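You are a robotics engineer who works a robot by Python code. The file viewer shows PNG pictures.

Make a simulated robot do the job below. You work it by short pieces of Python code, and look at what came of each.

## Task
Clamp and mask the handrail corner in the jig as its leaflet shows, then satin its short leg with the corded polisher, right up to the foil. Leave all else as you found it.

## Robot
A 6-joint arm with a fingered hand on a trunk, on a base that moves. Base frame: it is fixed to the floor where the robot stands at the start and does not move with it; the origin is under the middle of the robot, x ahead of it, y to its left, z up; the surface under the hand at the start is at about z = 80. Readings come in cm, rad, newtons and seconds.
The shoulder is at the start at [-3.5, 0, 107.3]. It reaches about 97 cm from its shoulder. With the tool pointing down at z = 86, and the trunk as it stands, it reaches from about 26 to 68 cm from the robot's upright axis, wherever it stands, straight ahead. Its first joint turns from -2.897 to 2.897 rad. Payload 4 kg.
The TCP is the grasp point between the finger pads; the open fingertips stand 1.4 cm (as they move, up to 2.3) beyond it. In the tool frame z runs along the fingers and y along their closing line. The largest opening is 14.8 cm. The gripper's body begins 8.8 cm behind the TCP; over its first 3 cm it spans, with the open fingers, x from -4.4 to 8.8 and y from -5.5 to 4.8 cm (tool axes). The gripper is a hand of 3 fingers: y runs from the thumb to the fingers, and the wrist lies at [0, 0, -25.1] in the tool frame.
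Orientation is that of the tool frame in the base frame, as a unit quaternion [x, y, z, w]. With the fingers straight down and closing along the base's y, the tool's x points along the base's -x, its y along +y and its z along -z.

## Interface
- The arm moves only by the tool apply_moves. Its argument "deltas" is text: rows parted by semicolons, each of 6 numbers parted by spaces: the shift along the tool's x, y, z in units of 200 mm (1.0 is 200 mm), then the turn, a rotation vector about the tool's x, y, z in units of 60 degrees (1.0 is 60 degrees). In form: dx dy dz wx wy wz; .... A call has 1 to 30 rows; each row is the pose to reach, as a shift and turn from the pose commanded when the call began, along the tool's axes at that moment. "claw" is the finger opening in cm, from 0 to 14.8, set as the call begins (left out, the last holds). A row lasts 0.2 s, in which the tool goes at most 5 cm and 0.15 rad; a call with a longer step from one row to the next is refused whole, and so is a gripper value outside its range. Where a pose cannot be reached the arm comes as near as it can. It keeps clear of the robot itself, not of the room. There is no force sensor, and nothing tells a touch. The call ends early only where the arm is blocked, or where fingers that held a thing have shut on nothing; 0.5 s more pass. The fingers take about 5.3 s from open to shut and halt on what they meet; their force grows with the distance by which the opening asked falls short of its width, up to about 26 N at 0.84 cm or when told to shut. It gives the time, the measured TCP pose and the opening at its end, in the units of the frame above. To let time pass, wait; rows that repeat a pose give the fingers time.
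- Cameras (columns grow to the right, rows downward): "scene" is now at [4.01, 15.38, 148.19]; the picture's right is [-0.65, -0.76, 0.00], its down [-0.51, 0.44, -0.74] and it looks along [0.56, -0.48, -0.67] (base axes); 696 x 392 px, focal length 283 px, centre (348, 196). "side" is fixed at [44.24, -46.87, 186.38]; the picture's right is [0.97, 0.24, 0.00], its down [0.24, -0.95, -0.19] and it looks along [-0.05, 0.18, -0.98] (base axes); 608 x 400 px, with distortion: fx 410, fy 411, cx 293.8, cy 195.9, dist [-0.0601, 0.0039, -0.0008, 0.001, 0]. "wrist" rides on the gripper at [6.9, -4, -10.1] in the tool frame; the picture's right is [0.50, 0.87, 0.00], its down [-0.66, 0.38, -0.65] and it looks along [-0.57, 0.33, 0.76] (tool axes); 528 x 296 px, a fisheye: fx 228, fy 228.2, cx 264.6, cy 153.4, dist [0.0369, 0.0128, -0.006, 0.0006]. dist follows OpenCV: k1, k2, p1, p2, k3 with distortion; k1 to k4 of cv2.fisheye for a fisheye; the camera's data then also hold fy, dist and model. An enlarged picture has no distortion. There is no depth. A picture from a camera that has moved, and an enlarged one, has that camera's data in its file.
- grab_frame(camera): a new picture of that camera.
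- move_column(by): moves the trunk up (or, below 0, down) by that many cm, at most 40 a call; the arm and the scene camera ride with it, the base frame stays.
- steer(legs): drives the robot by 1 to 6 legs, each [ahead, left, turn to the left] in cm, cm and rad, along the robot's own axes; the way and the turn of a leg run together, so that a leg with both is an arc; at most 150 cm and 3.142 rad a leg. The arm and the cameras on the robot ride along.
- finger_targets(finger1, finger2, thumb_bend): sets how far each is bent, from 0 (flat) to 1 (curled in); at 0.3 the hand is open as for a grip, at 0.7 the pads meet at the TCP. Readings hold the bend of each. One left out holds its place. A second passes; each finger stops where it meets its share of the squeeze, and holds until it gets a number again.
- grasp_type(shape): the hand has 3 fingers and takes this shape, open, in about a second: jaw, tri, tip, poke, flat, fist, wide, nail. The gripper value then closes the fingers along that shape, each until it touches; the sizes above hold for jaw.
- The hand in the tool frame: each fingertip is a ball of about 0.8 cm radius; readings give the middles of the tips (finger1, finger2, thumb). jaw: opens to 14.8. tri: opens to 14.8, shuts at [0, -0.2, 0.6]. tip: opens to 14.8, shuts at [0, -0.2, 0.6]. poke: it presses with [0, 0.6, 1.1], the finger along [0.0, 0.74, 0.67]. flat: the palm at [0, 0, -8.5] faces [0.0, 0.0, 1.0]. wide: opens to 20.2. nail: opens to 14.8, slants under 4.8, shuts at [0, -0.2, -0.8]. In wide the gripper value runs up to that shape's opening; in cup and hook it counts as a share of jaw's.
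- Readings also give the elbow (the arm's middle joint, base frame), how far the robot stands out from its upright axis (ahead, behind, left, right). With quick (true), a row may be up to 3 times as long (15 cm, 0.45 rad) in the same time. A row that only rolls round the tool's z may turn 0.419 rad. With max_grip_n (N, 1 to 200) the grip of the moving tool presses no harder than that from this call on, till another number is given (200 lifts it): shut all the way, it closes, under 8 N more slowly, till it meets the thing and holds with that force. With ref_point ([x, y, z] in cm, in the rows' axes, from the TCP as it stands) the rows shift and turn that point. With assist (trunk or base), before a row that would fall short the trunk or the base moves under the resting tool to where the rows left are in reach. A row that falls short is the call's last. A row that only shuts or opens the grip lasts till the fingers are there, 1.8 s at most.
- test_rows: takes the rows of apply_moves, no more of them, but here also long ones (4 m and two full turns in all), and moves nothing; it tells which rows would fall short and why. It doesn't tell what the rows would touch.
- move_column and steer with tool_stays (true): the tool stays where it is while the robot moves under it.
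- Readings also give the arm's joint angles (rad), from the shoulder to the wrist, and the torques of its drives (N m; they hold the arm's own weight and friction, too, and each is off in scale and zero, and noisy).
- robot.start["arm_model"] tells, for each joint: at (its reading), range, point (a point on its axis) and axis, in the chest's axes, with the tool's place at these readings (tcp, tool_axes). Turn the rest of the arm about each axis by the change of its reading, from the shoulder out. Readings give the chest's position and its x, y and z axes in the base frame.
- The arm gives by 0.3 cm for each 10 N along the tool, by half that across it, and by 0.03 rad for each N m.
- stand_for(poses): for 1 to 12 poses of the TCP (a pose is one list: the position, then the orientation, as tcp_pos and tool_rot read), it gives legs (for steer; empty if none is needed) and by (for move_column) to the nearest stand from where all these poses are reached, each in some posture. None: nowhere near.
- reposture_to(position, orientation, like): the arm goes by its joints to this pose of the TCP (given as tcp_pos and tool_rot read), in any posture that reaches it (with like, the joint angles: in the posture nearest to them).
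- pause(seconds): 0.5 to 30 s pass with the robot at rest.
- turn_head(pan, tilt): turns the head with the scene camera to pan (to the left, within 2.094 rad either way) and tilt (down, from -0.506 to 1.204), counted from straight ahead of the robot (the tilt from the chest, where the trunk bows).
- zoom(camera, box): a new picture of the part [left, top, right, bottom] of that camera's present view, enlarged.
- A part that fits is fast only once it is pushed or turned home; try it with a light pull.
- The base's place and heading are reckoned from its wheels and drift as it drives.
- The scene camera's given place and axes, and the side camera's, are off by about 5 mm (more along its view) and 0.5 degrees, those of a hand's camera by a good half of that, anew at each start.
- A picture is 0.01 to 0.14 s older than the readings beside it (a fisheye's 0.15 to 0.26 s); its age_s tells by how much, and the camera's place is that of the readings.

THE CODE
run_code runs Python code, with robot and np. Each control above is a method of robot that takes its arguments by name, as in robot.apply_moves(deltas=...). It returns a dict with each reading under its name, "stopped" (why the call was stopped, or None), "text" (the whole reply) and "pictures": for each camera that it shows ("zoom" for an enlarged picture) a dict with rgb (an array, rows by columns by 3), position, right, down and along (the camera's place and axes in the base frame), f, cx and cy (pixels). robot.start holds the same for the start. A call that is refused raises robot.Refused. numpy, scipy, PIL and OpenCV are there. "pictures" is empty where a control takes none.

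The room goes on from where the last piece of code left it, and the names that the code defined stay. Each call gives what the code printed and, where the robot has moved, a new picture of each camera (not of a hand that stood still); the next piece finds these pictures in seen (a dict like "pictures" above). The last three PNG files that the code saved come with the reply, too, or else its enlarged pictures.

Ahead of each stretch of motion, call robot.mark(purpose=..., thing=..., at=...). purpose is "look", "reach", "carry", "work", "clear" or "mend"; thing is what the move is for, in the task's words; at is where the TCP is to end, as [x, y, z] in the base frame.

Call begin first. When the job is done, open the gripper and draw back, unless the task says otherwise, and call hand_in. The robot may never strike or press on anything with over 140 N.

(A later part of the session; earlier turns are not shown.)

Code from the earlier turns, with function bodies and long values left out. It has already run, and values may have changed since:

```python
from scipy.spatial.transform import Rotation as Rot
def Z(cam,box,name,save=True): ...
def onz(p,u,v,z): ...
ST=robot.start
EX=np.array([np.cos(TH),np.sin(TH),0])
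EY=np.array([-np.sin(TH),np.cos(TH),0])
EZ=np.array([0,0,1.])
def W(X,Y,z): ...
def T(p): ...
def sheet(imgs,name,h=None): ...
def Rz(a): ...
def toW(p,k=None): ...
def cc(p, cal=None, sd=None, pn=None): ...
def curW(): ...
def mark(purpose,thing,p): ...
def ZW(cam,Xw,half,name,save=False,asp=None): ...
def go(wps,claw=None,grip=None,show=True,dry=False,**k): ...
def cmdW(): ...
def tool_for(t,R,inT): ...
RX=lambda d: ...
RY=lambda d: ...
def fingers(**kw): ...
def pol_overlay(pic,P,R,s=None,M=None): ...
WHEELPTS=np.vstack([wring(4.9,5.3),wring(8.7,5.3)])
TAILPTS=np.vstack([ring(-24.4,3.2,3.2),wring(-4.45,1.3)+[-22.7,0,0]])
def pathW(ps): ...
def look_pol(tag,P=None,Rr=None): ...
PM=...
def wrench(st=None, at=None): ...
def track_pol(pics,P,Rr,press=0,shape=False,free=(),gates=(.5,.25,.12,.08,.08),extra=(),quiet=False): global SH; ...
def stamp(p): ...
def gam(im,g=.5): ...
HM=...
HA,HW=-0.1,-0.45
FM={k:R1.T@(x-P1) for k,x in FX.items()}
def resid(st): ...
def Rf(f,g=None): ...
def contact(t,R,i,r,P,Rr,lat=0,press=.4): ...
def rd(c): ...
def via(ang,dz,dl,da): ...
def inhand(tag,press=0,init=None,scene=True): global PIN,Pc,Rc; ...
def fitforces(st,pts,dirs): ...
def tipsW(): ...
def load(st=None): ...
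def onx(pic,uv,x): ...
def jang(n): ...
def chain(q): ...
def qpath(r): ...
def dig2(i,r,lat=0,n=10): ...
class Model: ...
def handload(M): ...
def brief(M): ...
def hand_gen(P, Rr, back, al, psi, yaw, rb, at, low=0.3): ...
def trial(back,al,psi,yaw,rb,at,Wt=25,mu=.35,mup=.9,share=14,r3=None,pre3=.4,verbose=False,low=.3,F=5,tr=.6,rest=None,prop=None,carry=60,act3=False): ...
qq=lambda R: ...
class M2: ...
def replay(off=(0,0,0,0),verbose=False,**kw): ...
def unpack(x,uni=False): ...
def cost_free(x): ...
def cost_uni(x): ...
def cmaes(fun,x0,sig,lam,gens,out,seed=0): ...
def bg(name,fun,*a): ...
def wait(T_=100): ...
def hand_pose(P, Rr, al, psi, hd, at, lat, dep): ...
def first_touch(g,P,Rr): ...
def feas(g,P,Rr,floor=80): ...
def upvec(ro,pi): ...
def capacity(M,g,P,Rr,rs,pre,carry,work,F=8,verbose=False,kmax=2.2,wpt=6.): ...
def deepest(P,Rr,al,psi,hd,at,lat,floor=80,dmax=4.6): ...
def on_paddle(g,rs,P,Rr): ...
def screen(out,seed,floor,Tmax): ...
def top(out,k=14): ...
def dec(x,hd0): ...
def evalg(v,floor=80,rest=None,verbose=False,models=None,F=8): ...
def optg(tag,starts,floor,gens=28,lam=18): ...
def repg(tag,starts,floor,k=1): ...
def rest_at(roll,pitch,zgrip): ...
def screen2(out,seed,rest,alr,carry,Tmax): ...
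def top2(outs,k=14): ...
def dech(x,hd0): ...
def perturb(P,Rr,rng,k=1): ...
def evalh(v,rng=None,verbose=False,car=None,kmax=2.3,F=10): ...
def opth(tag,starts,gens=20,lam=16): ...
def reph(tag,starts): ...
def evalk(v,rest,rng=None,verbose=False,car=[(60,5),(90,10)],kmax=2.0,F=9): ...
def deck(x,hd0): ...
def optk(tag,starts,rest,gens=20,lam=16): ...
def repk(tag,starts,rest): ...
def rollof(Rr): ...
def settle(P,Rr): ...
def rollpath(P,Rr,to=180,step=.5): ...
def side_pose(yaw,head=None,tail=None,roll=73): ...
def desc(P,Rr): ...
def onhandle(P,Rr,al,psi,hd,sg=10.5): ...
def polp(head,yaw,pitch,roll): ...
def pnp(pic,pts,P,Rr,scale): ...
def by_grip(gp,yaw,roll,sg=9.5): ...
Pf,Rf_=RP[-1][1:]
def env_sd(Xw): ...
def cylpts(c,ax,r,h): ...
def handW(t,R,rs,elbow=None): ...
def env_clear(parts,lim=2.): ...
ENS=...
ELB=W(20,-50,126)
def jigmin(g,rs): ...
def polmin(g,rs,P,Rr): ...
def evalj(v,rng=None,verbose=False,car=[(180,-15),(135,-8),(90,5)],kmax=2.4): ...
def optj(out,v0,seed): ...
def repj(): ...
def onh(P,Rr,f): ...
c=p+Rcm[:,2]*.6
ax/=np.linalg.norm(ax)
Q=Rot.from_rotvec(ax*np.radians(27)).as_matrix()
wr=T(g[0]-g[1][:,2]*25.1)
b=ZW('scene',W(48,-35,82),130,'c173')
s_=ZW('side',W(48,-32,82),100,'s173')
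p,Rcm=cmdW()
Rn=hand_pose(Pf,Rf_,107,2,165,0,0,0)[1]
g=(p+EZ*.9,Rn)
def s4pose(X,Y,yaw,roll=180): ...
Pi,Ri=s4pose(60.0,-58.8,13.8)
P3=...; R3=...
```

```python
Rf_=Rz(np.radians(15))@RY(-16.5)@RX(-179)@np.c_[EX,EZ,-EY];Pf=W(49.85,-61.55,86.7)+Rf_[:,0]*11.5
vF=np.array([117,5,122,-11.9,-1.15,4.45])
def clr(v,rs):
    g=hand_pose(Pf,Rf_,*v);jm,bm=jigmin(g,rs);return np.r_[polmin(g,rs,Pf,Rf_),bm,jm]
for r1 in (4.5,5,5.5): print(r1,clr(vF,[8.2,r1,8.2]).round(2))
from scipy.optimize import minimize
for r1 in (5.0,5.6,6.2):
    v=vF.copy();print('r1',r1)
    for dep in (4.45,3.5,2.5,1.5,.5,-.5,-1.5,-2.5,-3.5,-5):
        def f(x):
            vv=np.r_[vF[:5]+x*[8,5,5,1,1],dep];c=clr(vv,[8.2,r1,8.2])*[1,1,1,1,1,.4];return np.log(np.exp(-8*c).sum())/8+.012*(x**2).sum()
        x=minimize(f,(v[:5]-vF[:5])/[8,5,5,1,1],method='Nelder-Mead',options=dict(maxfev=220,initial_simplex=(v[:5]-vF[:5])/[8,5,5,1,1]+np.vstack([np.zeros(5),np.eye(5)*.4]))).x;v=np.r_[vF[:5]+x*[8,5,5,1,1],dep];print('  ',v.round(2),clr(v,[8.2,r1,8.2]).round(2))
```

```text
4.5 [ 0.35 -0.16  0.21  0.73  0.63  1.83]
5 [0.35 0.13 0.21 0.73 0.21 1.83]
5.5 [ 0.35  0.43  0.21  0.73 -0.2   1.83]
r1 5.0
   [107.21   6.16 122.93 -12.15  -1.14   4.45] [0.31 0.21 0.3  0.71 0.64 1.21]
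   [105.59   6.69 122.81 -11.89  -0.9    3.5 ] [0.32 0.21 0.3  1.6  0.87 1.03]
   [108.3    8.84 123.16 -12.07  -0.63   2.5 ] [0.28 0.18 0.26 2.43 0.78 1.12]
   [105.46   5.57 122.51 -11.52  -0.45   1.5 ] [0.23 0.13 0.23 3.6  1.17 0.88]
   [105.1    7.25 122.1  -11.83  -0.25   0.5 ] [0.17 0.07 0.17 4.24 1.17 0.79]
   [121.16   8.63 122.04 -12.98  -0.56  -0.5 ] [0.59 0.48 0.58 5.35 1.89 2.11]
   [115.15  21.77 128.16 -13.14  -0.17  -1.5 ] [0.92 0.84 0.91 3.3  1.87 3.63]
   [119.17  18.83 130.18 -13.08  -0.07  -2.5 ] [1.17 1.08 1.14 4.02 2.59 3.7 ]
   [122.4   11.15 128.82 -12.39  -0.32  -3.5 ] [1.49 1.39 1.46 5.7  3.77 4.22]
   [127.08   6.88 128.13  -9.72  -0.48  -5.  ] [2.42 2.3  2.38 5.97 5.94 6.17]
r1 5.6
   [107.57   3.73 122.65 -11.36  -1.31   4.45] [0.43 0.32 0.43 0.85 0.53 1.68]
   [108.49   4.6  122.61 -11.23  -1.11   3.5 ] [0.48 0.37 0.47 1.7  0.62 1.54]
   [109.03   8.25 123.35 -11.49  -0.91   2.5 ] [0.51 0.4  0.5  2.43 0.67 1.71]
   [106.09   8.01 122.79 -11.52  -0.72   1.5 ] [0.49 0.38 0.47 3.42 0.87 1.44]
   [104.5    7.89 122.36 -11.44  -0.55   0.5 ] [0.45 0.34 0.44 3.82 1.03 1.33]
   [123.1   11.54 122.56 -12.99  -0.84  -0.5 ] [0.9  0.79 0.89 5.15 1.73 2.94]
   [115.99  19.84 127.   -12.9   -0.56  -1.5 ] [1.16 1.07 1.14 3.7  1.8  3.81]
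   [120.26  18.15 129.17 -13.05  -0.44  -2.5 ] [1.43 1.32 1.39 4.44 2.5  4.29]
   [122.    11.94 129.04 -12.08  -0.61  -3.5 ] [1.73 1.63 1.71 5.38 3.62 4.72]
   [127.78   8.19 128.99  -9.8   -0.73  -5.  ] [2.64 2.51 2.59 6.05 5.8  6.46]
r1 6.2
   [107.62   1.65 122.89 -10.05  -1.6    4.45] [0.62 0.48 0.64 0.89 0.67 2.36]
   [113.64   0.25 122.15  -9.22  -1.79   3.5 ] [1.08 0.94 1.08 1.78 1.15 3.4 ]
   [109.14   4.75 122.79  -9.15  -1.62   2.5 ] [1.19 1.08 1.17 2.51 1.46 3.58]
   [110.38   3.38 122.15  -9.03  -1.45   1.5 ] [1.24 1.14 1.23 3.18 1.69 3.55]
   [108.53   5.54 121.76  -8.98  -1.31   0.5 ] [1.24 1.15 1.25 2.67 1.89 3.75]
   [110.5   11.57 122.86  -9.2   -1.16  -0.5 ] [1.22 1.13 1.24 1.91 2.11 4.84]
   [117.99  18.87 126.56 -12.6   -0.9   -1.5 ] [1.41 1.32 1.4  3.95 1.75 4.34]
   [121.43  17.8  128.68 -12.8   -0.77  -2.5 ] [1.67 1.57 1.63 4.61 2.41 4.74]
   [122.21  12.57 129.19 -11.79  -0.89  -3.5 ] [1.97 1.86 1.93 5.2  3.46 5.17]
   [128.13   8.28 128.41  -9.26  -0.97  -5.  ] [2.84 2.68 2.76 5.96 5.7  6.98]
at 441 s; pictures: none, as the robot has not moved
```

```python
RAIL='<geom name="rail" type="box" pos="%.4f %.4f .8334" euler="0 0 %.5f" size=".0615 .0198 .0194" contype="4" conaffinity="3" friction=".7"/>'%(*(W(31.85,-33.6,0)[:2]/100),np.arctan2(EX[1],EX[0]))
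def full(e,v,nums,verbose=True,pert=None,pitch=3,press=.35):
    M=M2(prop=RAIL,**e);M.m.geom_size[M.m.geom('tail').id,0]=.0325;g=hand_pose(Pf,Rf_,*v);P,Rr=s4pose(*T(Pf)[:2],15);P=P+(0 if pert is None else pert);M.place((g[0]+EZ*(P-Rr[:,0]*11.5-Pf+Rf_[:,0]*11.5)[2],g[1]),(P+EZ*.02,Rr),[8.2,5.6,8.2]);M.step(.4);out=[]
    def note(t):
        o=M.obs();out.append('%s al%.0f psi%.0f pad%.2f a%.1f'%(t,o['al'],o['psi'],o['pad'],o['tp'][1,0]))
        if verbose: M.show(t)
    def relp(): Pp,Q=M.pol();return M.h[1].T@(Pp-M.h[0]),M.h[1].T@Q
    M.num=np.array([4.6,5.6,4.6]);M.step(1.3);M.num=np.array(nums,float);M.step(1.4);note('closed')
    M.step(1.5,tool_for(*polp((60,-58.5,95),15,-16,170),relp()));note('lift')
    M.step(2.5,tool_for(*polp((50,-45,102),0,pitch,90),relp()));note('roll')
    M.step(1.5,tool_for(*polp((27,-40.3,96),0,pitch,90),relp()));M.step(1,tool_for(*polp((27,-40.3,90.6),0,pitch,90),relp()));h=M.h;z=0
    for k in range(30):
        Fn=sum(x[0] for kk,x in M.forces().items() if 'rail' in kk)
        if Fn>7: break
        z+=.04;M.step(.1,(h[0]-EZ*z,h[1]))
    note('touch %.2f'%z)
    for X in (7,0,7,0): M.step(1.2,(h[0]-EZ*z+EX*X,h[1]))
    note('work F%.1f'%sum(x[0] for kk,x in M.forces().items() if 'rail' in kk));return out
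for v in ([107.5,4,122.6,-11.7,-1.3,4.45],[107.5,-2,122.6,-11.7,-1.3,4.7],[114,4,122.6,-11.7,-1.45,4.6]):
  for nums in ([1.,2.,1.],[0,.8,0]):
    print(v,nums)
    for e in ENS: print('   ',' | '.join(full(e,v,nums,False)))
```

```text
[107.5, 4, 122.6, -11.7, -1.3, 4.45] [1.0, 2.0, 1.0]
    closed al113 psi5 pad0.41 a-12.0 | lift al108 psi-9 pad0.43 a-11.2 | roll al109 psi-16 pad0.43 a-10.7 | touch 0.04 al109 psi-17 pad0.43 a-10.6 | work F0.0 al109 psi-17 pad0.43 a-10.6
    closed al112 psi6 pad0.41 a-12.0 | lift al110 psi1 pad0.43 a-11.8 | roll al108 psi-17 pad0.43 a-10.7 | touch 0.00 al109 psi-19 pad0.43 a-10.6 | work F0.0 al109 psi-19 pad0.43 a-10.6
    closed al112 psi5 pad0.41 a-11.9 | lift al106 psi-7 pad0.43 a-11.3 | roll al107 psi-13 pad0.43 a-10.8 | touch 0.04 al107 psi-14 pad0.43 a-10.7 | work F0.0 al107 psi-14 pad0.43 a-10.7
[107.5, 4, 122.6, -11.7, -1.3, 4.45] [0, 0.8, 0]
    closed al113 psi5 pad0.41 a-12.0 | lift al111 psi1 pad0.44 a-12.0 | roll al112 psi0 pad0.44 a-11.7 | touch 0.04 al111 psi-0 pad0.43 a-11.7 | work F0.0 al111 psi0 pad0.44 a-11.7
    closed al112 psi6 pad0.41 a-12.0 | lift al110 psi1 pad0.43 a-11.9 | roll al111 psi-3 pad0.44 a-11.3 | touch 0.04 al111 psi-4 pad0.43 a-11.3 | work F0.0 al111 psi-4 pad0.44 a-11.3
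    closed al112 psi5 pad0.41 a-11.9 | lift al110 psi1 pad0.43 a-12.0 | roll al111 psi0 pad0.44 a-11.7 | touch 0.08 al111 psi-0 pad0.43 a-11.7 | work F0.0 al110 psi-0 pad0.44 a-11.7
[107.5, -2, 122.6, -11.7, -1.3, 4.7] [1.0, 2.0, 1.0]
    closed al113 psi-1 pad0.40 a-11.4 | lift al109 psi-7 pad0.43 a-11.2 | roll al108 psi-16 pad0.43 a-10.5 | touch 0.04 al108 psi-16 pad0.43 a-10.5 | work F0.0 al107 psi-16 pad0.43 a-10.5
    closed al109 psi-2 pad0.41 a-11.3 | lift al111 psi-4 pad0.43 a-11.4 | roll al109 psi-19 pad0.43 a-10.4 | touch 0.04 al108 psi-19 pad0.43 a-10.4 | work F0.0 al108 psi-19 pad0.43 a-10.3
    closed al111 psi-1 pad0.41 a-11.4 | lift al110 psi-4 pad0.43 a-11.3 | roll al109 psi-16 pad0.43 a-10.5 | touch 0.04 al109 psi-17 pad0.42 a-10.5 | work F0.0 al109 psi-16 pad0.43 a-10.5
[107.5, -2, 122.6, -11.7, -1.3, 4.7] [0, 0.8, 0]
    closed al113 psi-1 pad0.40 a-11.4 | lift al110 psi-5 pad0.42 a-11.5 | roll al110 psi-5 pad0.42 a-11.4 | touch 0.04 al110 psi-5 pad0.42 a-11.3 | work F0.0 al110 psi-5 pad0.43 a-11.2
    closed al109 psi-2 pad0.41 a-11.3 | lift al111 psi-4 pad0.43 a-11.5 | roll al112 psi-8 pad0.44 a-10.9 | touch 0.04 al112 psi-10 pad0.43 a-10.8 | work F0.0 al112 psi-9 pad0.44 a-10.8
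    closed al111 psi-1 pad0.41 a-11.4 | lift al111 psi-3 pad0.43 a-11.5 | roll al111 psi-4 pad0.43 a-11.4 | touch 0.04 al111 psi-4 pad0.43 a-11.4 | work F0.0 al111 psi-4 pad0.44 a-11.4
[114, 4, 122.6, -11.7, -1.45, 4.6] [1.0, 2.0, 1.0]
    closed al115 psi4 pad0.41 a-11.9 | lift al110 psi-5 pad0.43 a-11.4 | roll al110 psi-6 pad0.43 a-11.1 | touch 0.04 al110 psi-7 pad0.43 a-11.1 | work F0.0 al109 psi-6 pad0.43 a-11.1
    closed al115 psi4 pad0.41 a-11.8 | lift al108 psi-7 pad0.43 a-11.2 | roll al109 psi-9 pad0.43 a-10.9 | touch 0.00 al109 psi-10 pad0.43 a-10.8 | work F0.0 al108 psi-10 pad0.43 a-10.9
    closed al114 psi4 pad0.41 a-11.8 | lift al107 psi-9 pad0.43 a-11.1 | roll al107 psi-9 pad0.43 a-10.8 | touch 0.04 al107 psi-10 pad0.43 a-10.8 | work F0.0 al106 psi-9 pad0.43 a-10.8
[114, 4, 122.6, -11.7, -1.45, 4.6] [0, 0.8, 0]
    closed al115 psi4 pad0.41 a-11.9 | lift al114 psi2 pad0.44 a-12.0 | roll al119 psi-15 pad0.44 a-10.4 | touch 0.04 al119 psi-15 pad0.43 a-10.4 | work F0.0 al118 psi-15 pad0.44 a-10.4
    closed al115 psi4 pad0.41 a-11.8 | lift al114 psi1 pad0.43 a-12.0 | roll al119 psi-16 pad0.44 a-10.2 | touch 0.08 al118 psi-16 pad0.44 a-10.3 | work F0.0 al118 psi-16 pad0.44 a-10.3
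    closed al114 psi4 pad0.41 a-11.8 | lift al113 psi1 pad0.43 a-11.9 | roll al114 psi-2 pad0.43 a-11.5 | touch 0.04 al114 psi-2 pad0.43 a-11.5 | work F0.0 al114 psi-2 pad0.43 a-11.5
at 441 s; pictures: none, as the robot has not moved
```

```python
def elbow_of(t,R):
    sh=toW(np.array(ST['chest position']))+toW(np.array(ST['chest axes'][0])*3)-toW(np.zeros(3));wr=t-R[:,2]*25.1;e0=toW(np.array(ST['elbow']));t0_,R0_=curW()
    l1=np.linalg.norm(e0-sh);l2=np.linalg.norm(t0_-R0_[:,2]*25.1-e0);d=wr-sh;D=min(np.linalg.norm(d),l1+l2-.01);d/=np.linalg.norm(d);x=(l1*l1-l2*l2+D*D)/2/D;n=EZ-d*d[2];n/=np.linalg.norm(n);return sh+d*x+n*np.sqrt(max(l1*l1-x*x,0))
def pathcheck(ps,rs,P=None,Rr=None,lim=2.5):
    for i,(t,R_) in enumerate(pathW(ps)):
        print(i,T(t).round(1),'wr',T(t-R_[:,2]*25.1).round(0),polmin((t,R_),rs,P,Rr).round(2) if P is not None else '',env_clear(handW(t,R_,rs,elbow_of(t,R_)),lim))
HP=lambda *v:hand_pose(Pf,Rf_,*v)
wp=[HP(110,4,146,-4,0.2,-9.6),HP(115,8,131,-9.5,-.2,-7.2),HP(118,11,125,-11.9,-.55,-3.3)]
kw=dict(v=2.2,w=.12,blend=3,vend=.5)
ps=go(wp,dry=True,**kw);pathcheck(ps,[8.2,5.6,8.2],Pf,Rf_)
```

```text
rows 11 max err 0.00 qmin [-0.224  0.794  0.     0.914 -1.229  1.307 -1.44 ] qmax [-0.087  1.102  0.     1.482 -1.069  1.595 -0.921] qend [-0.087  0.794  0.     1.482 -1.069  1.307 -1.44 ]
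0 [ 56.4 -48.6  90.7] wr [ 48. -26.  98.] [5.02 2.22 5.14 5.23] {}
1 [ 56. -49.  91.] wr [ 48. -26.  99.] [5.28 1.69 5.35 4.98] {}
2 [ 55.4 -49.7  91.4] wr [ 48. -27. 100.] [5.79 0.8  5.65 4.63] {}
3 [ 54.5 -50.7  91.7] wr [ 47. -28. 101.] [ 5.66 -0.25  5.56  4.22] {}
4 [ 53.3 -51.9  91.7] wr [ 47. -30. 101.] [ 5.16 -0.2   5.19  3.86] {}
5 [ 51.9 -53.2  91.3] wr [ 46. -31. 102.] [4.62 1.31 4.67 3.75] {}
6 [ 50.6 -54.8  90.7] wr [ 45. -33. 102.] [3.98 3.2  3.81 3.93] {}
7 [ 49.7 -56.5  90. ] wr [ 44. -35. 102.] [3.08 3.32 2.52 4.17] {}
8 [ 49.2 -57.9  89.3] wr [ 44. -37. 102.] [2.31 2.4  1.64 4.48] {}
9 [ 48.9 -58.8  88.9] wr [ 44. -38. 102.] [1.91 1.84 1.23 4.8 ] {}
10 [ 48.8 -59.2  88.7] wr [ 44. -38. 102.] [1.79 1.67 1.13 4.92] {}
at 441 s; pictures: none, as the robot has not moved
```

```python
wp=[HP(107,4,136,-2.2,1.0,-10.3),HP(111,8,128,-7.5,.7,-8.6),HP(118,11,125,-11.9,-.6,-3.3)]
ps=go(wp,dry=True,**kw);pathcheck(ps,[8.2,5.6,8.2],Pf,Rf_)
if min(polmin(g,[8.2,5.6,8.2],Pf,Rf_).min() for g in pathW(ps))>1.05:
    mark('reach','corded polisher',HP(107.5,3,122.6,-12,-1.3,4.45)[0])
    fingers(finger1=.3,thumb_bend=.3);go(wp,**kw);print(wrench())
    look_pol('175');sheet([gam(pol_overlay('w175',Pf,Rf_,1056,HM+PM),.7)],'a1');ZW('scene',W(50,-58,86),80,'c175');sheet([pol_overlay('c175',Pf,Rf_,784,HM+PM)],'a2')
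```

```text
rows 13 max err 0.00 qmin [-0.225  0.792  0.     0.893 -1.232  1.307 -1.44 ] qmax [-0.086  1.114  0.     1.483 -1.069  1.614 -0.929] qend [-0.086  0.792  0.     1.483 -1.069  1.307 -1.44 ]
0 [ 56.6 -48.4  90.7] wr [ 49. -26.  98.] [4.93 2.41 5.07 5.33] {}
1 [ 56.5 -48.5  90.8] wr [ 49. -26.  98.] [4.99 2.28 5.13 5.26] {}
2 [ 56.4 -48.7  91. ] wr [ 49. -26.  99.] [5.1  2.06 5.2  5.14] {}
3 [ 56.2 -49.   91.2] wr [ 49. -26.  99.] [5.3  1.7  5.27 4.98] {}
4 [ 56.  -49.3  91.4] wr [ 49. -26.  99.] [5.58 1.35 5.28 4.8 ] {}
5 [ 55.3 -49.9  91.5] wr [ 49. -27. 100.] [6.13 1.01 5.05 4.4 ] {}
6 [ 54.  -51.   91.2] wr [ 48. -28. 100.] [5.79 1.28 4.03 3.85] {}
7 [ 52.4 -52.3  90.7] wr [ 47. -30. 100.] [5.2  2.24 3.1  3.37] {}
8 [ 51.2 -54.   90.2] wr [ 46. -32. 101.] [4.27 3.12 2.77 3.1 ] {}
9 [ 50.3 -55.9  89.7] wr [ 45. -34. 101.] [3.14 3.76 1.98 3.25] {}
10 [ 49.6 -57.5  89.2] wr [ 45. -36. 101.] [2.36 2.7  1.39 3.91] {}
11 [ 49.1 -58.6  88.9] wr [ 45. -37. 102.] [1.97 1.98 1.16 4.59] {}
12 [ 48.8 -59.2  88.8] wr [ 44. -38. 102.] [1.83 1.62 1.18 4.94] {}
at 441 s; pictures: none, as the robot has not moved
```

```python
wp[0]=HP(107,4,136,-2.2,1.35,-10.4)
mark('reach','corded polisher',HP(107.5,3,122.6,-12,-1.3,4.45)[0])
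fingers(finger1=.3,thumb_bend=.3);go(wp,**kw);print(wrench())
look_pol('175');sheet([gam(pol_overlay('w175',Pf,Rf_,1056,HM+PM),.7)],'a1');ZW('scene',W(50,-58,86),80,'c175');sheet([pol_overlay('c175',Pf,Rf_,784,HM+PM)],'a2')
```

```text
t 441.9 stopped None | TCP(table) [ 56.737 -48.437  90.7  ] head 104.1 z-axis [ 0.313 -0.904 -0.291] meas-cmd [ 0.12  -0.095  0.074] rot err [-0.002  0.008  0.004] w 11.84
  tips [[6.72, 3.77, 0.71], [-4.82, 2.77, 0.66], [0.05, -7.71, 0.74]] bend [0.33, 0.44, 0.33]
  q [-0.225, 1.129, 0.0, 0.859, -1.23, 1.611, -0.916] tq [0.6, -25.62, -1.23, -5.34, -0.66, 0.72, -0.01] chest [-32.98, -54.47, 107.8] base [-26.49, -54.89, -0.024]
rows 13 max err 0.00 qmin [-0.225  0.792  0.     0.892 -1.232  1.307 -1.44 ] qmax [-0.086  1.115  0.     1.483 -1.069  1.617 -0.93 ] qend [-0.086  0.792  0.     1.483 -1.069  1.307 -1.44 ]
t 444.8 stopped None | TCP(table) [ 48.953 -59.193  88.59 ] head 161.8 z-axis [ 0.171 -0.842 -0.511] meas-cmd [ 0.123 -0.001 -0.184] rot err [-0.004  0.003  0.009] w 12.69
  tips [[7.07, 4.08, 0.67], [-4.82, 2.77, 0.66], [0.01, -8.25, 0.57]] bend [0.3, 0.44, 0.31]
  q [-0.086, 0.801, 0.0, 1.468, -1.065, 1.312, -1.44] tq [1.59, -23.14, -1.59, -4.22, -0.5, 0.76, -0.02] chest [-32.99, -54.49, 107.8] base [-26.49, -54.89, -0.024]
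(array([ 1.5,  1.7, -0.8]), array([-55.,  37., -71.]))
at 445 s; pictures: scene, wrist, side, a1.png, a2.png
```

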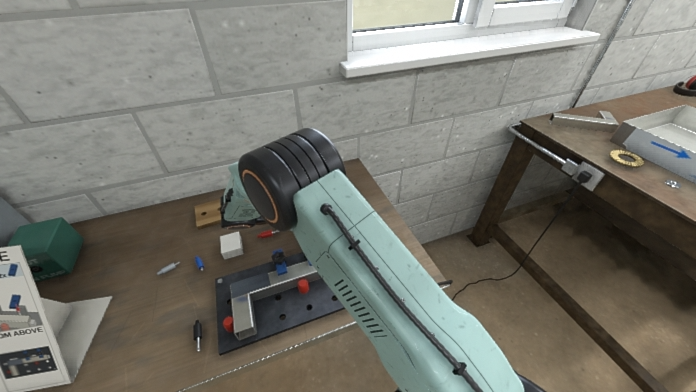

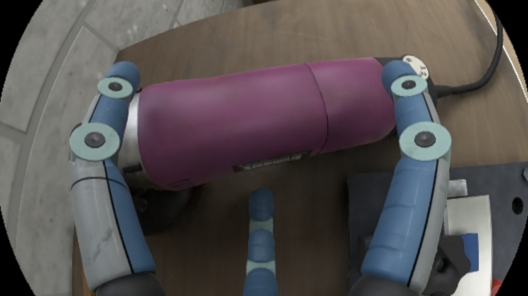

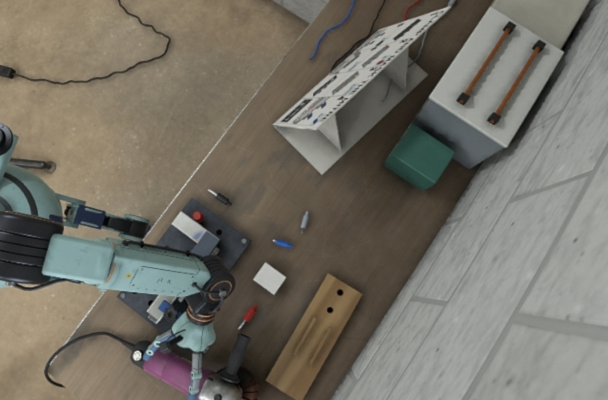

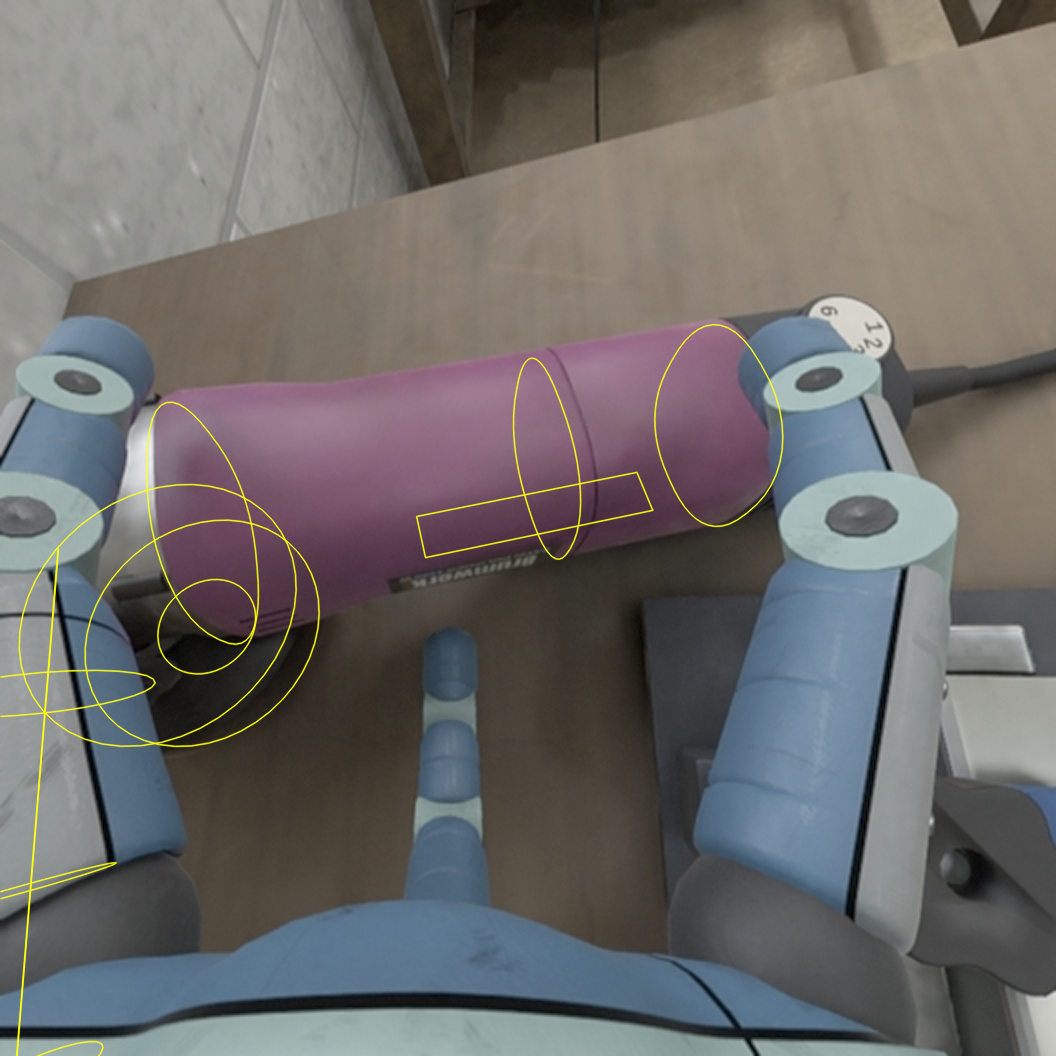

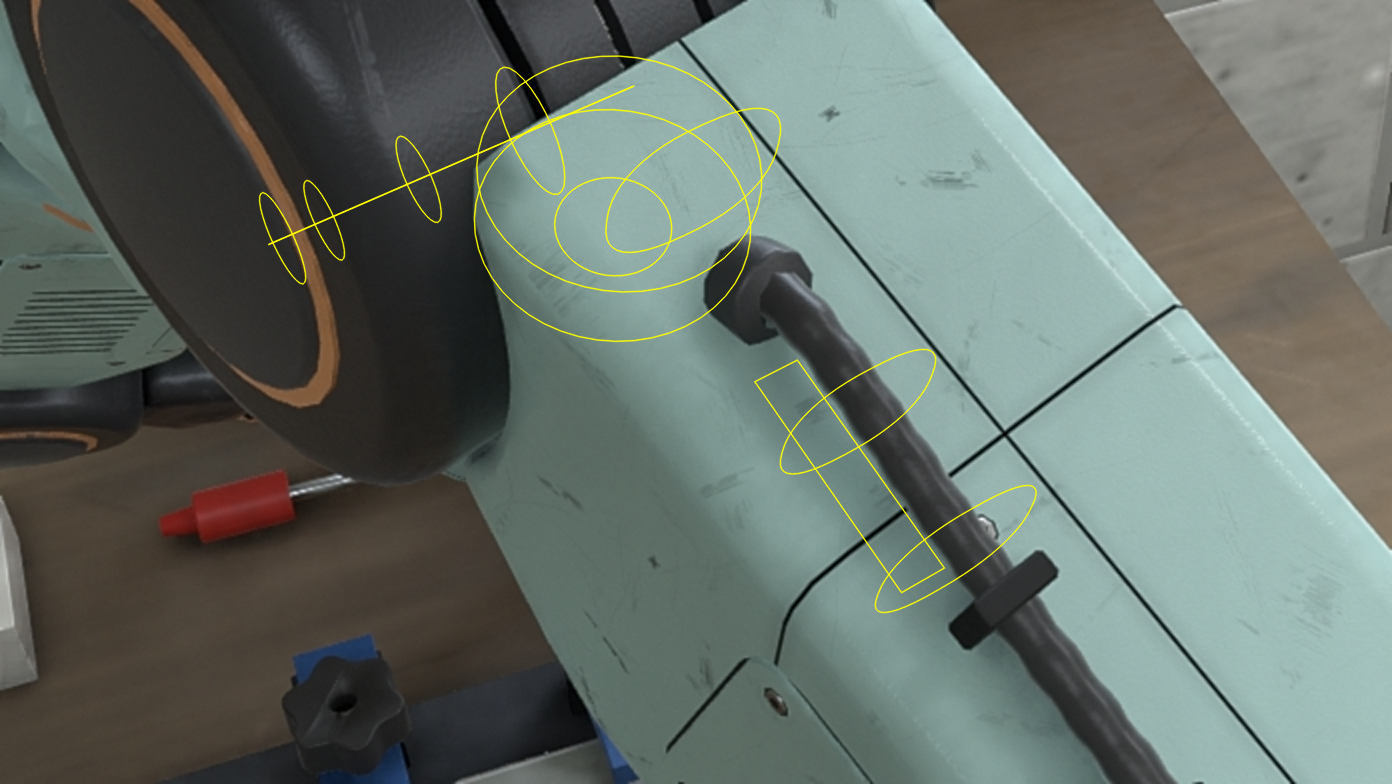

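```python
sc=cc('w175')['rgb'].shape[0]/1056;ex=[('w175',FM['LfS'],np.array([387,578])*sc,5),('w175',FM['LrS'],np.array([550,548])*sc,5)]
for pics in (['w175'],['w175','c174'],['w175','c174','w174']):
    P3,R3=track_pol(pics,Pf,Rf_,extra=ex);print(desc(P3,R3),(P3+TAILPTS@R3.T)[:,2].min().round(2),(P3+WHEELPTS@R3.T)[:,2].min().round(2))
z=stamp(Z('wrist',[330,150,528,296],'w175j',False));sheet([gam(pol_overlay('w175',P3,R3,900,HM+PM),.7)],'a1')
print('knob2 seen at',T(onz(cc('w175'),960*sc,868*sc,88.0)),'plate corner',T(onz(cc('w175'),643*sc,598*sc,81.41)))
```

```text
res 0.016 {'w175': [171, 0, 30]} axis@grip [ 49.593 -62.054  86.326] a [0.941 0.216 0.26 ] roll -172.7
head [ 60.7 -59.5  89.4] grip [ 49.9 -62.   86.4] tail [ 38.1 -64.7  83.2] yaw 12.9 roll 187.3 79.94 79.54
res 0.022 {'w175': [185, 0, 21], 'c174': [74, 1, 75]} axis@grip [ 49.58  -61.654  86.77 ] a [0.925 0.244 0.29 ] roll -180.0
head [ 60.5 -58.8  90.2] grip [ 49.9 -61.6  86.9] tail [ 38.3 -64.6  83.2] yaw 14.8 roll 180.0 80.05 80.33
res 0.022 {'w175': [173, 0, 20], 'c174': [74, 0, 76], 'w174': [114, 3, 0]} axis@grip [ 49.589 -61.668  86.731] a [0.926 0.244 0.287] roll 179.8
head [ 60.5 -58.8  90.1] grip [ 49.9 -61.6  86.8] tail [ 38.3 -64.6  83.2] yaw 14.7 roll 179.8 80.05 80.26
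knob2 seen at [ 39.135 -52.255  88.   ] plate corner [ 43.611 -58.709  81.41 ]
at 445 s; pictures: a1.png
```

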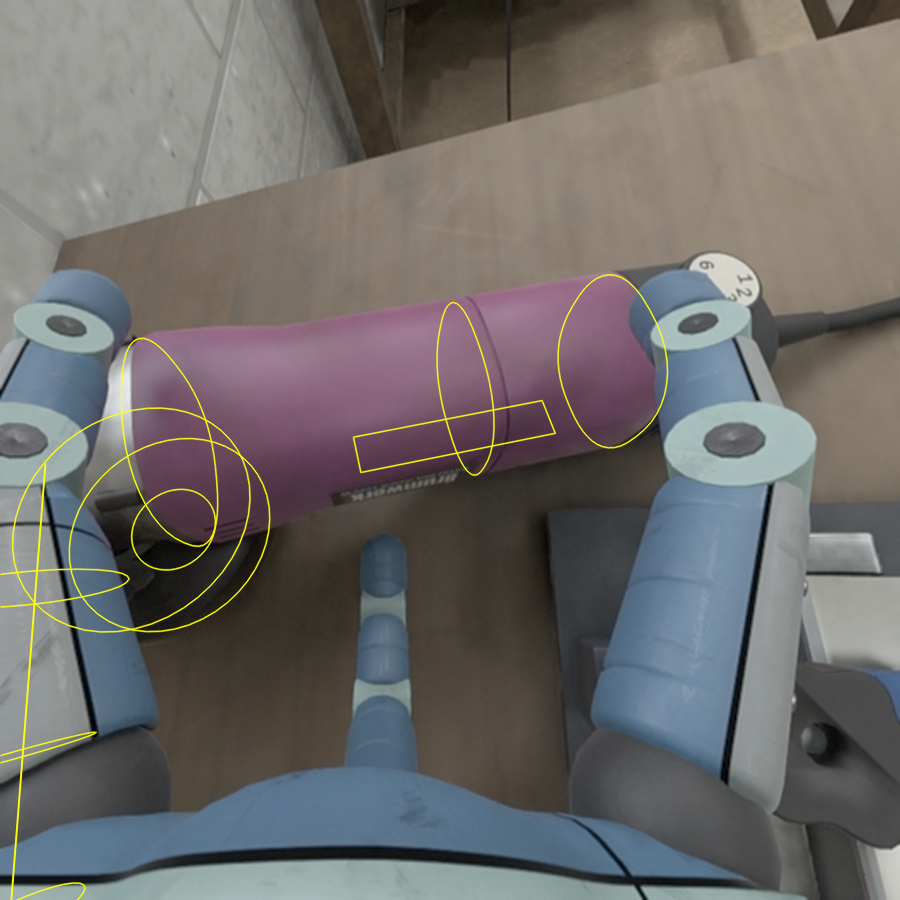

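```python
Rf_=Rz(np.radians(14.3))@RY(-16.4)@RX(-180)@np.c_[EX,EZ,-EY];Pf=W(49.85,-61.72,86.72)+Rf_[:,0]*11.5
VS=[(112,10,123.5,-11.7,-.5,-1.5),(106.5,8.5,122.6,-11.6,-.5,.2),(106,7.5,122.6,-11.65,-.7,1.5),(107,6,122.6,-11.75,-1.0,3.),(107,3.5,122.6,-11.9,-1.28,4.55)]
wp=[HP(*v) for v in VS];kw=dict(v=1.0,w=.06,blend=1,acc=.4,vend=.3)
ps=go(wp,dry=True,**kw);pathcheck(ps,[8.2,5.56,8.2],Pf,Rf_,1.8)
```

```text
rows 11 max err 0.00 qmin [-0.086  0.805  0.     1.411 -1.356  1.32  -1.434] qmax [-0.003  0.938  0.     1.535 -1.079  1.444 -1.266] qend [-0.003  0.906  0.     1.535 -1.356  1.347 -1.266]
0 [ 48.9 -59.4  88.6] wr [ 45. -38. 101.] [1.66 1.59 1.03 5.03] {}
1 [ 49.  -59.7  88.4] wr [ 45. -38. 100.] [1.41 1.38 0.92 4.8 ] {}
2 [ 49.2 -60.2  88. ] wr [ 45. -38.  99.] [1.08 1.19 0.78 4.53] {}
3 [ 49.4 -60.9  87.6] wr [ 45. -38.  97.] [0.72 0.66 0.66 4.2 ] {'f2': {'bench': 1.71}}
4 [ 49.6 -61.8  87.2] wr [ 45. -39.  96.] [0.46 0.13 0.53 4.01] {'f2': {'bench': 1.26}, 'body': {'strap2': 1.64}}
5 [ 49.8 -62.8  87. ] wr [ 45. -39.  95.] [0.44 0.31 0.47 4.06] {'f2': {'bench': 0.98}, 'body': {'strap2': 1.37}}
6 [ 49.9 -63.7  86.8] wr [ 45. -40.  94.] [0.52 0.38 0.46 3.18] {'f2': {'bench': 0.83}, 'body': {'strap2': 1.18}}
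7 [ 50.1 -64.7  86.7] wr [ 45. -41.  94.] [0.53 0.38 0.49 2.34] {'f2': {'bench': 0.7}, 'body': {'strap2': 1.14}}
8 [ 50.2 -65.4  86.6] wr [ 44. -42.  94.] [0.48 0.36 0.49 1.65] {'f2': {'bench': 0.59}, 'body': {'knob1': 1.79, 'strap2': 1.13}, 'wrist': {'knob1': 1.56}}
9 [ 50.3 -66.   86.5] wr [ 44. -43.  94.] [0.44 0.35 0.45 1.12] {'f2': {'bench': 0.52}, 'body': {'knob1': 1.42, 'strap2': 1.23}, 'wrist': {'knob1': 1.18}}
10 [ 50.4 -66.4  86.4] wr [ 44. -43.  94.] [0.36 0.35 0.43 0.76] {'f2': {'bench': 0.46}, 'body': {'knob1': 1.18, 'strap2': 1.36}, 'wrist': {'knob1': 0.96}}
at 445 s; pictures: none, as the robot has not moved
```

```python
VS=[(112,10,123.5,-11.7,-.42,-1.5),(107,9,122.6,-11.6,-.42,.2),(106.5,8.5,122.6,-11.65,-.7,1.5),(107.5,7.5,122.6,-11.75,-1.02,3.),(108.5,6.5,122.6,-11.95,-1.33,4.5)]
cor=W(-.08,0,.12);wp=[(HP(*v)[0]+cor,HP(*v)[1]) for v in VS]
g=HP(*VS[-1]);print(polmin(g,[8.2,5.56,8.2],Pf,Rf_),env_clear(handW(*g,[8.2,5.56,8.2],elbow_of(*g)),2.5))
go(wp[:3],**kw);print(wrench(),resid(ST).round(2))
a=stamp(Z('wrist',[110,0,450,296],'w176',False));sheet([gam(pol_overlay('w176',Pf,Rf_,900,HM+PM),.7)],'a1');ZW('side',W(48,-56,86),70,'s176');sheet([pol_overlay('s176',Pf,Rf_,784,HM+PM)],'a2')
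print(polmin(curW(),[8.2,5.56,8.2],Pf,Rf_),tipsW()[:,2])
```

```text
[0.522 0.293 0.405 0.669] {'f2': {'bench': 0.35}, 'body': {'knob1': 2.28, 'strap2': 1.62}, 'wrist': {'knob1': 2.12}}
rows 8 max err 0.00 qmin [-0.086  0.805  0.     1.41  -1.227  1.32  -1.434] qmax [-0.049  0.933  0.     1.475 -1.079  1.444 -1.352] qend [-0.049  0.933  0.     1.425 -1.227  1.435 -1.352]
t 446.8 stopped None | TCP(table) [ 49.828 -63.473  86.9  ] head 170.7 z-axis [ 0.161 -0.935 -0.317] meas-cmd [ 0.072 -0.076 -0.075] rot err [-0.013  0.005  0.008] w 12.69
  tips [[7.07, 4.08, 0.67], [-4.82, 2.77, 0.66], [0.01, -8.25, 0.57]] bend [0.3, 0.44, 0.31]
  q [-0.047, 0.941, 0.0, 1.405, -1.213, 1.442, -1.36] tq [1.21, -24.02, -1.58, -3.97, -0.45, 0.93, 0.02] chest [-32.99, -54.48, 107.8] base [-26.49, -54.89, -0.024]
(array([ 1.3,  0.5, -1.1]), array([-68.,  20., -64.])) [-0.36 -0.76 -0.17 -0.08 -0.48  0.09]
[0.505 0.302 0.521 3.28 ] [88.378 81.663 92.484]
at 447 s; pictures: scene, wrist, side, a1.png, a2.png
```

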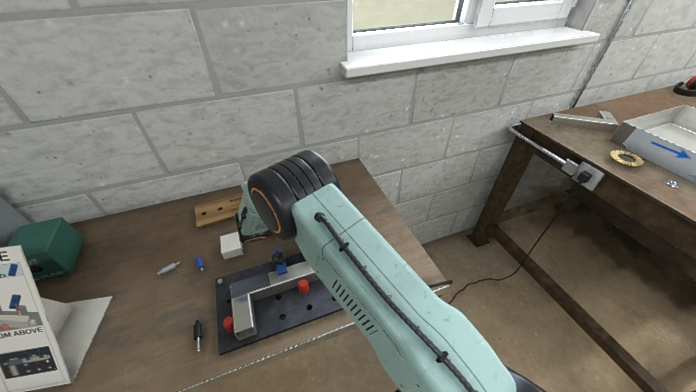

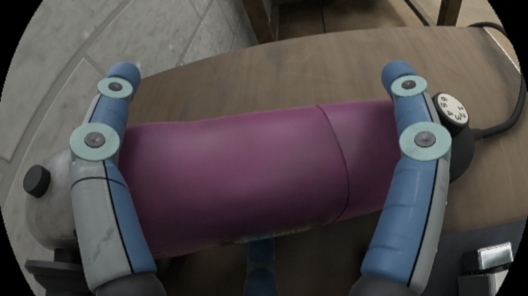

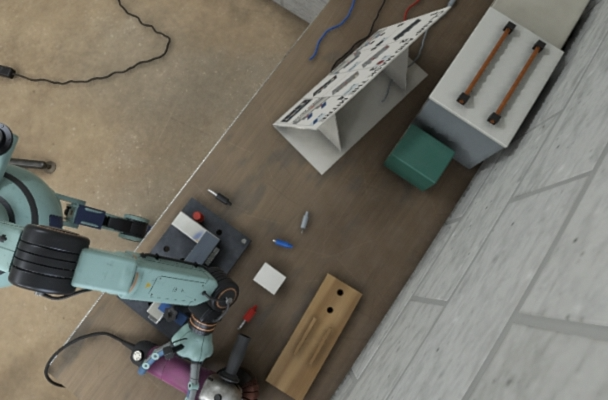

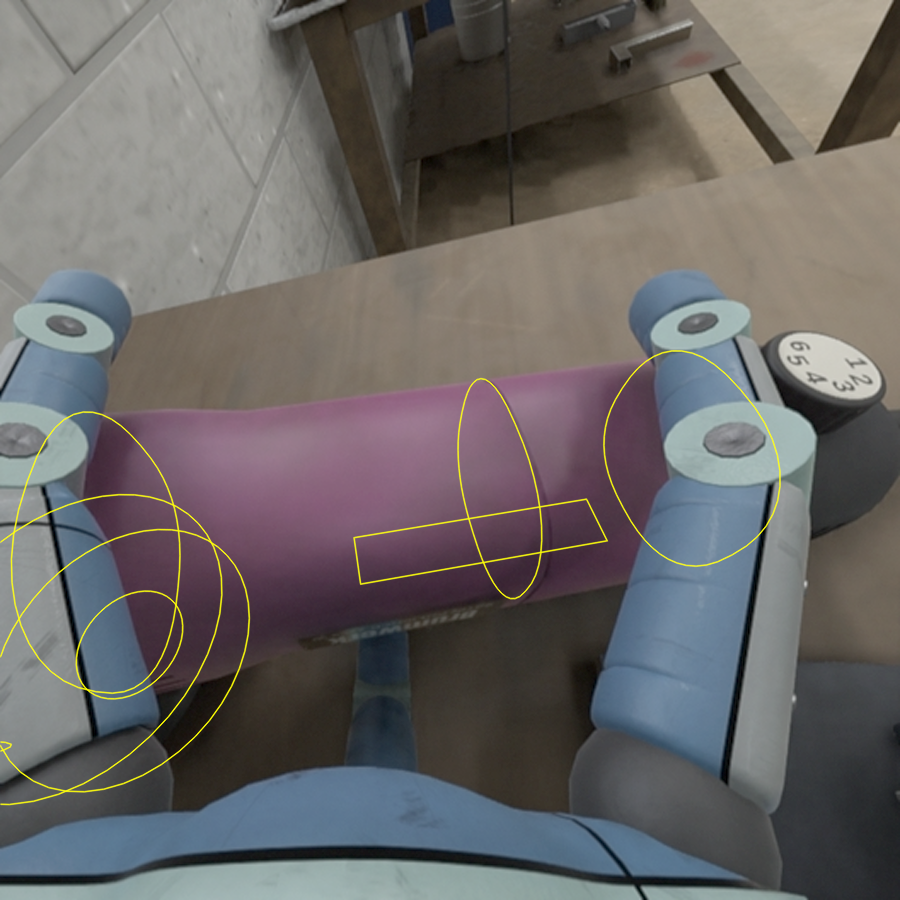

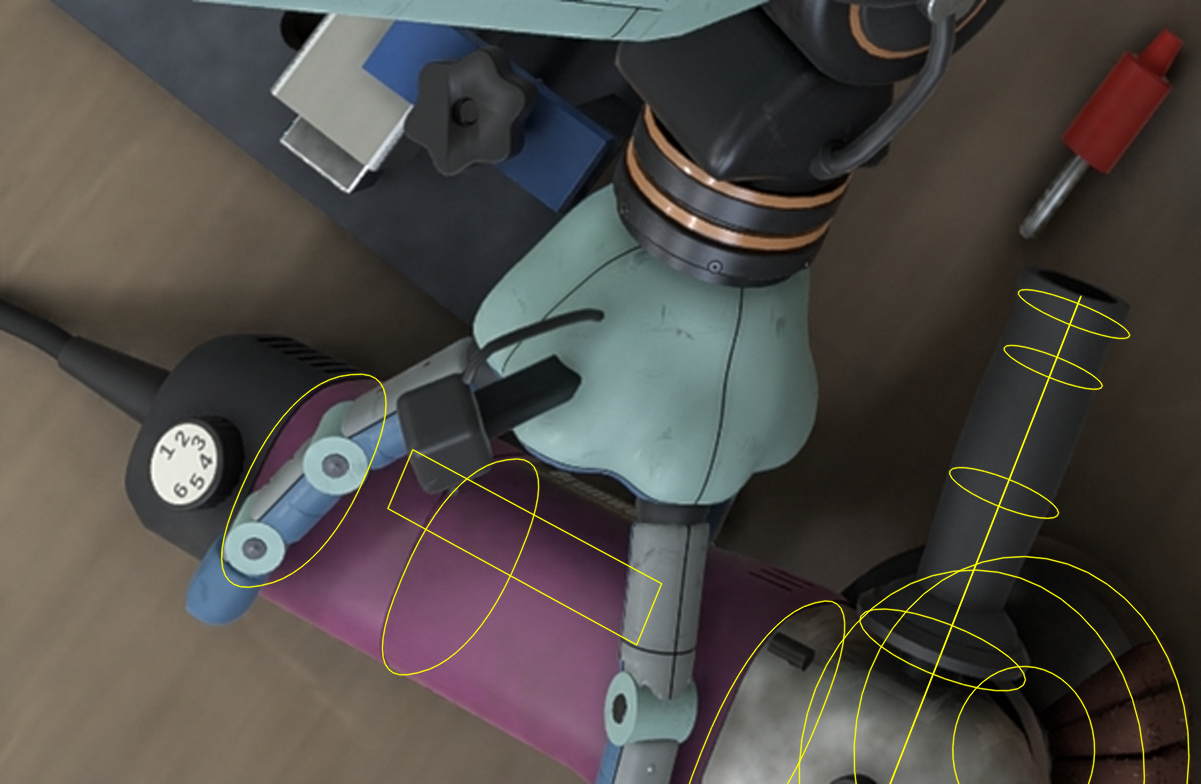

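```python
go(wp[3:],**kw);print(wrench(),resid(ST).round(2))
F_,M_=wrench()
if np.linalg.norm(F_)<9:
    fingers(finger1=.52,thumb_bend=.52);print(wrench())
a=stamp(Z('wrist',[60,0,500,296],'w177',False));sheet([gam(pol_overlay('w177',Pf,Rf_,900,HM+PM),.7)],'a1');ZW('side',W(48,-56,86),70,'s177');sheet([pol_overlay('s177',Pf,Rf_,784,HM+PM)],'a2')
print(polmin(curW(),[8.2,5.56,8.2],Pf,Rf_),tipsW()[:,2])
```

```text
rows 6 max err 0.00 qmin [-0.045  0.898  0.     1.434 -1.294  1.341 -1.349] qmax [ 0.002  0.929  0.     1.512 -1.233  1.426 -1.313] qend [ 0.002  0.898  0.     1.512 -1.294  1.341 -1.313]
t 448.5 stopped None | TCP(table) [ 50.123 -66.486  86.45 ] head 172.0 z-axis [ 0.202 -0.921 -0.332] meas-cmd [ 0.05  -0.032  0.032] rot err [-0.006  0.011  0.012] w 12.69
  tips [[7.07, 4.08, 0.67], [-4.82, 2.77, 0.66], [0.01, -8.25, 0.57]] bend [0.3, 0.44, 0.31]
  q [0.003, 0.908, 0.0, 1.491, -1.283, 1.353, -1.316] tq [1.92, -23.53, -1.76, -3.51, -0.49, 0.92, 0.0] chest [-32.99, -54.47, 107.8] base [-26.49, -54.89, -0.024]
(array([ 1.9,  1.8, -1.4]), array([-79.,  24., -92.])) [ 0.18 -0.73  0.08 -0.2  -0.49  0.07]
t 449.9 stopped None | TCP(table) [ 50.119 -66.477  86.45 ] head 172.2 z-axis [ 0.204 -0.921 -0.331] meas-cmd [ 0.047 -0.023  0.032] rot err [-0.005  0.01   0.009] w 6.35
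  tips [[4.03, 2.32, 0.79], [-4.82, 2.77, 0.66], [-0.01, -4.53, 0.64]] bend [0.49, 0.44, 0.52]
  q [0.003, 0.908, 0.0, 1.491, -1.283, 1.353, -1.316] tq [1.88, -22.98, -1.61, -3.53, -0.4, 0.96, -0.03] chest [-32.99, -54.47, 107.8] base [-26.49, -54.89, -0.024]
(array([ 0.8,  1.2, -0.2]), array([-48.,  14., -56.]))
[0.62  0.162 0.556 0.695] [87.101 81.248 89.411]
at 450 s; pictures: scene, wrist, side, a1.png, a2.png
```

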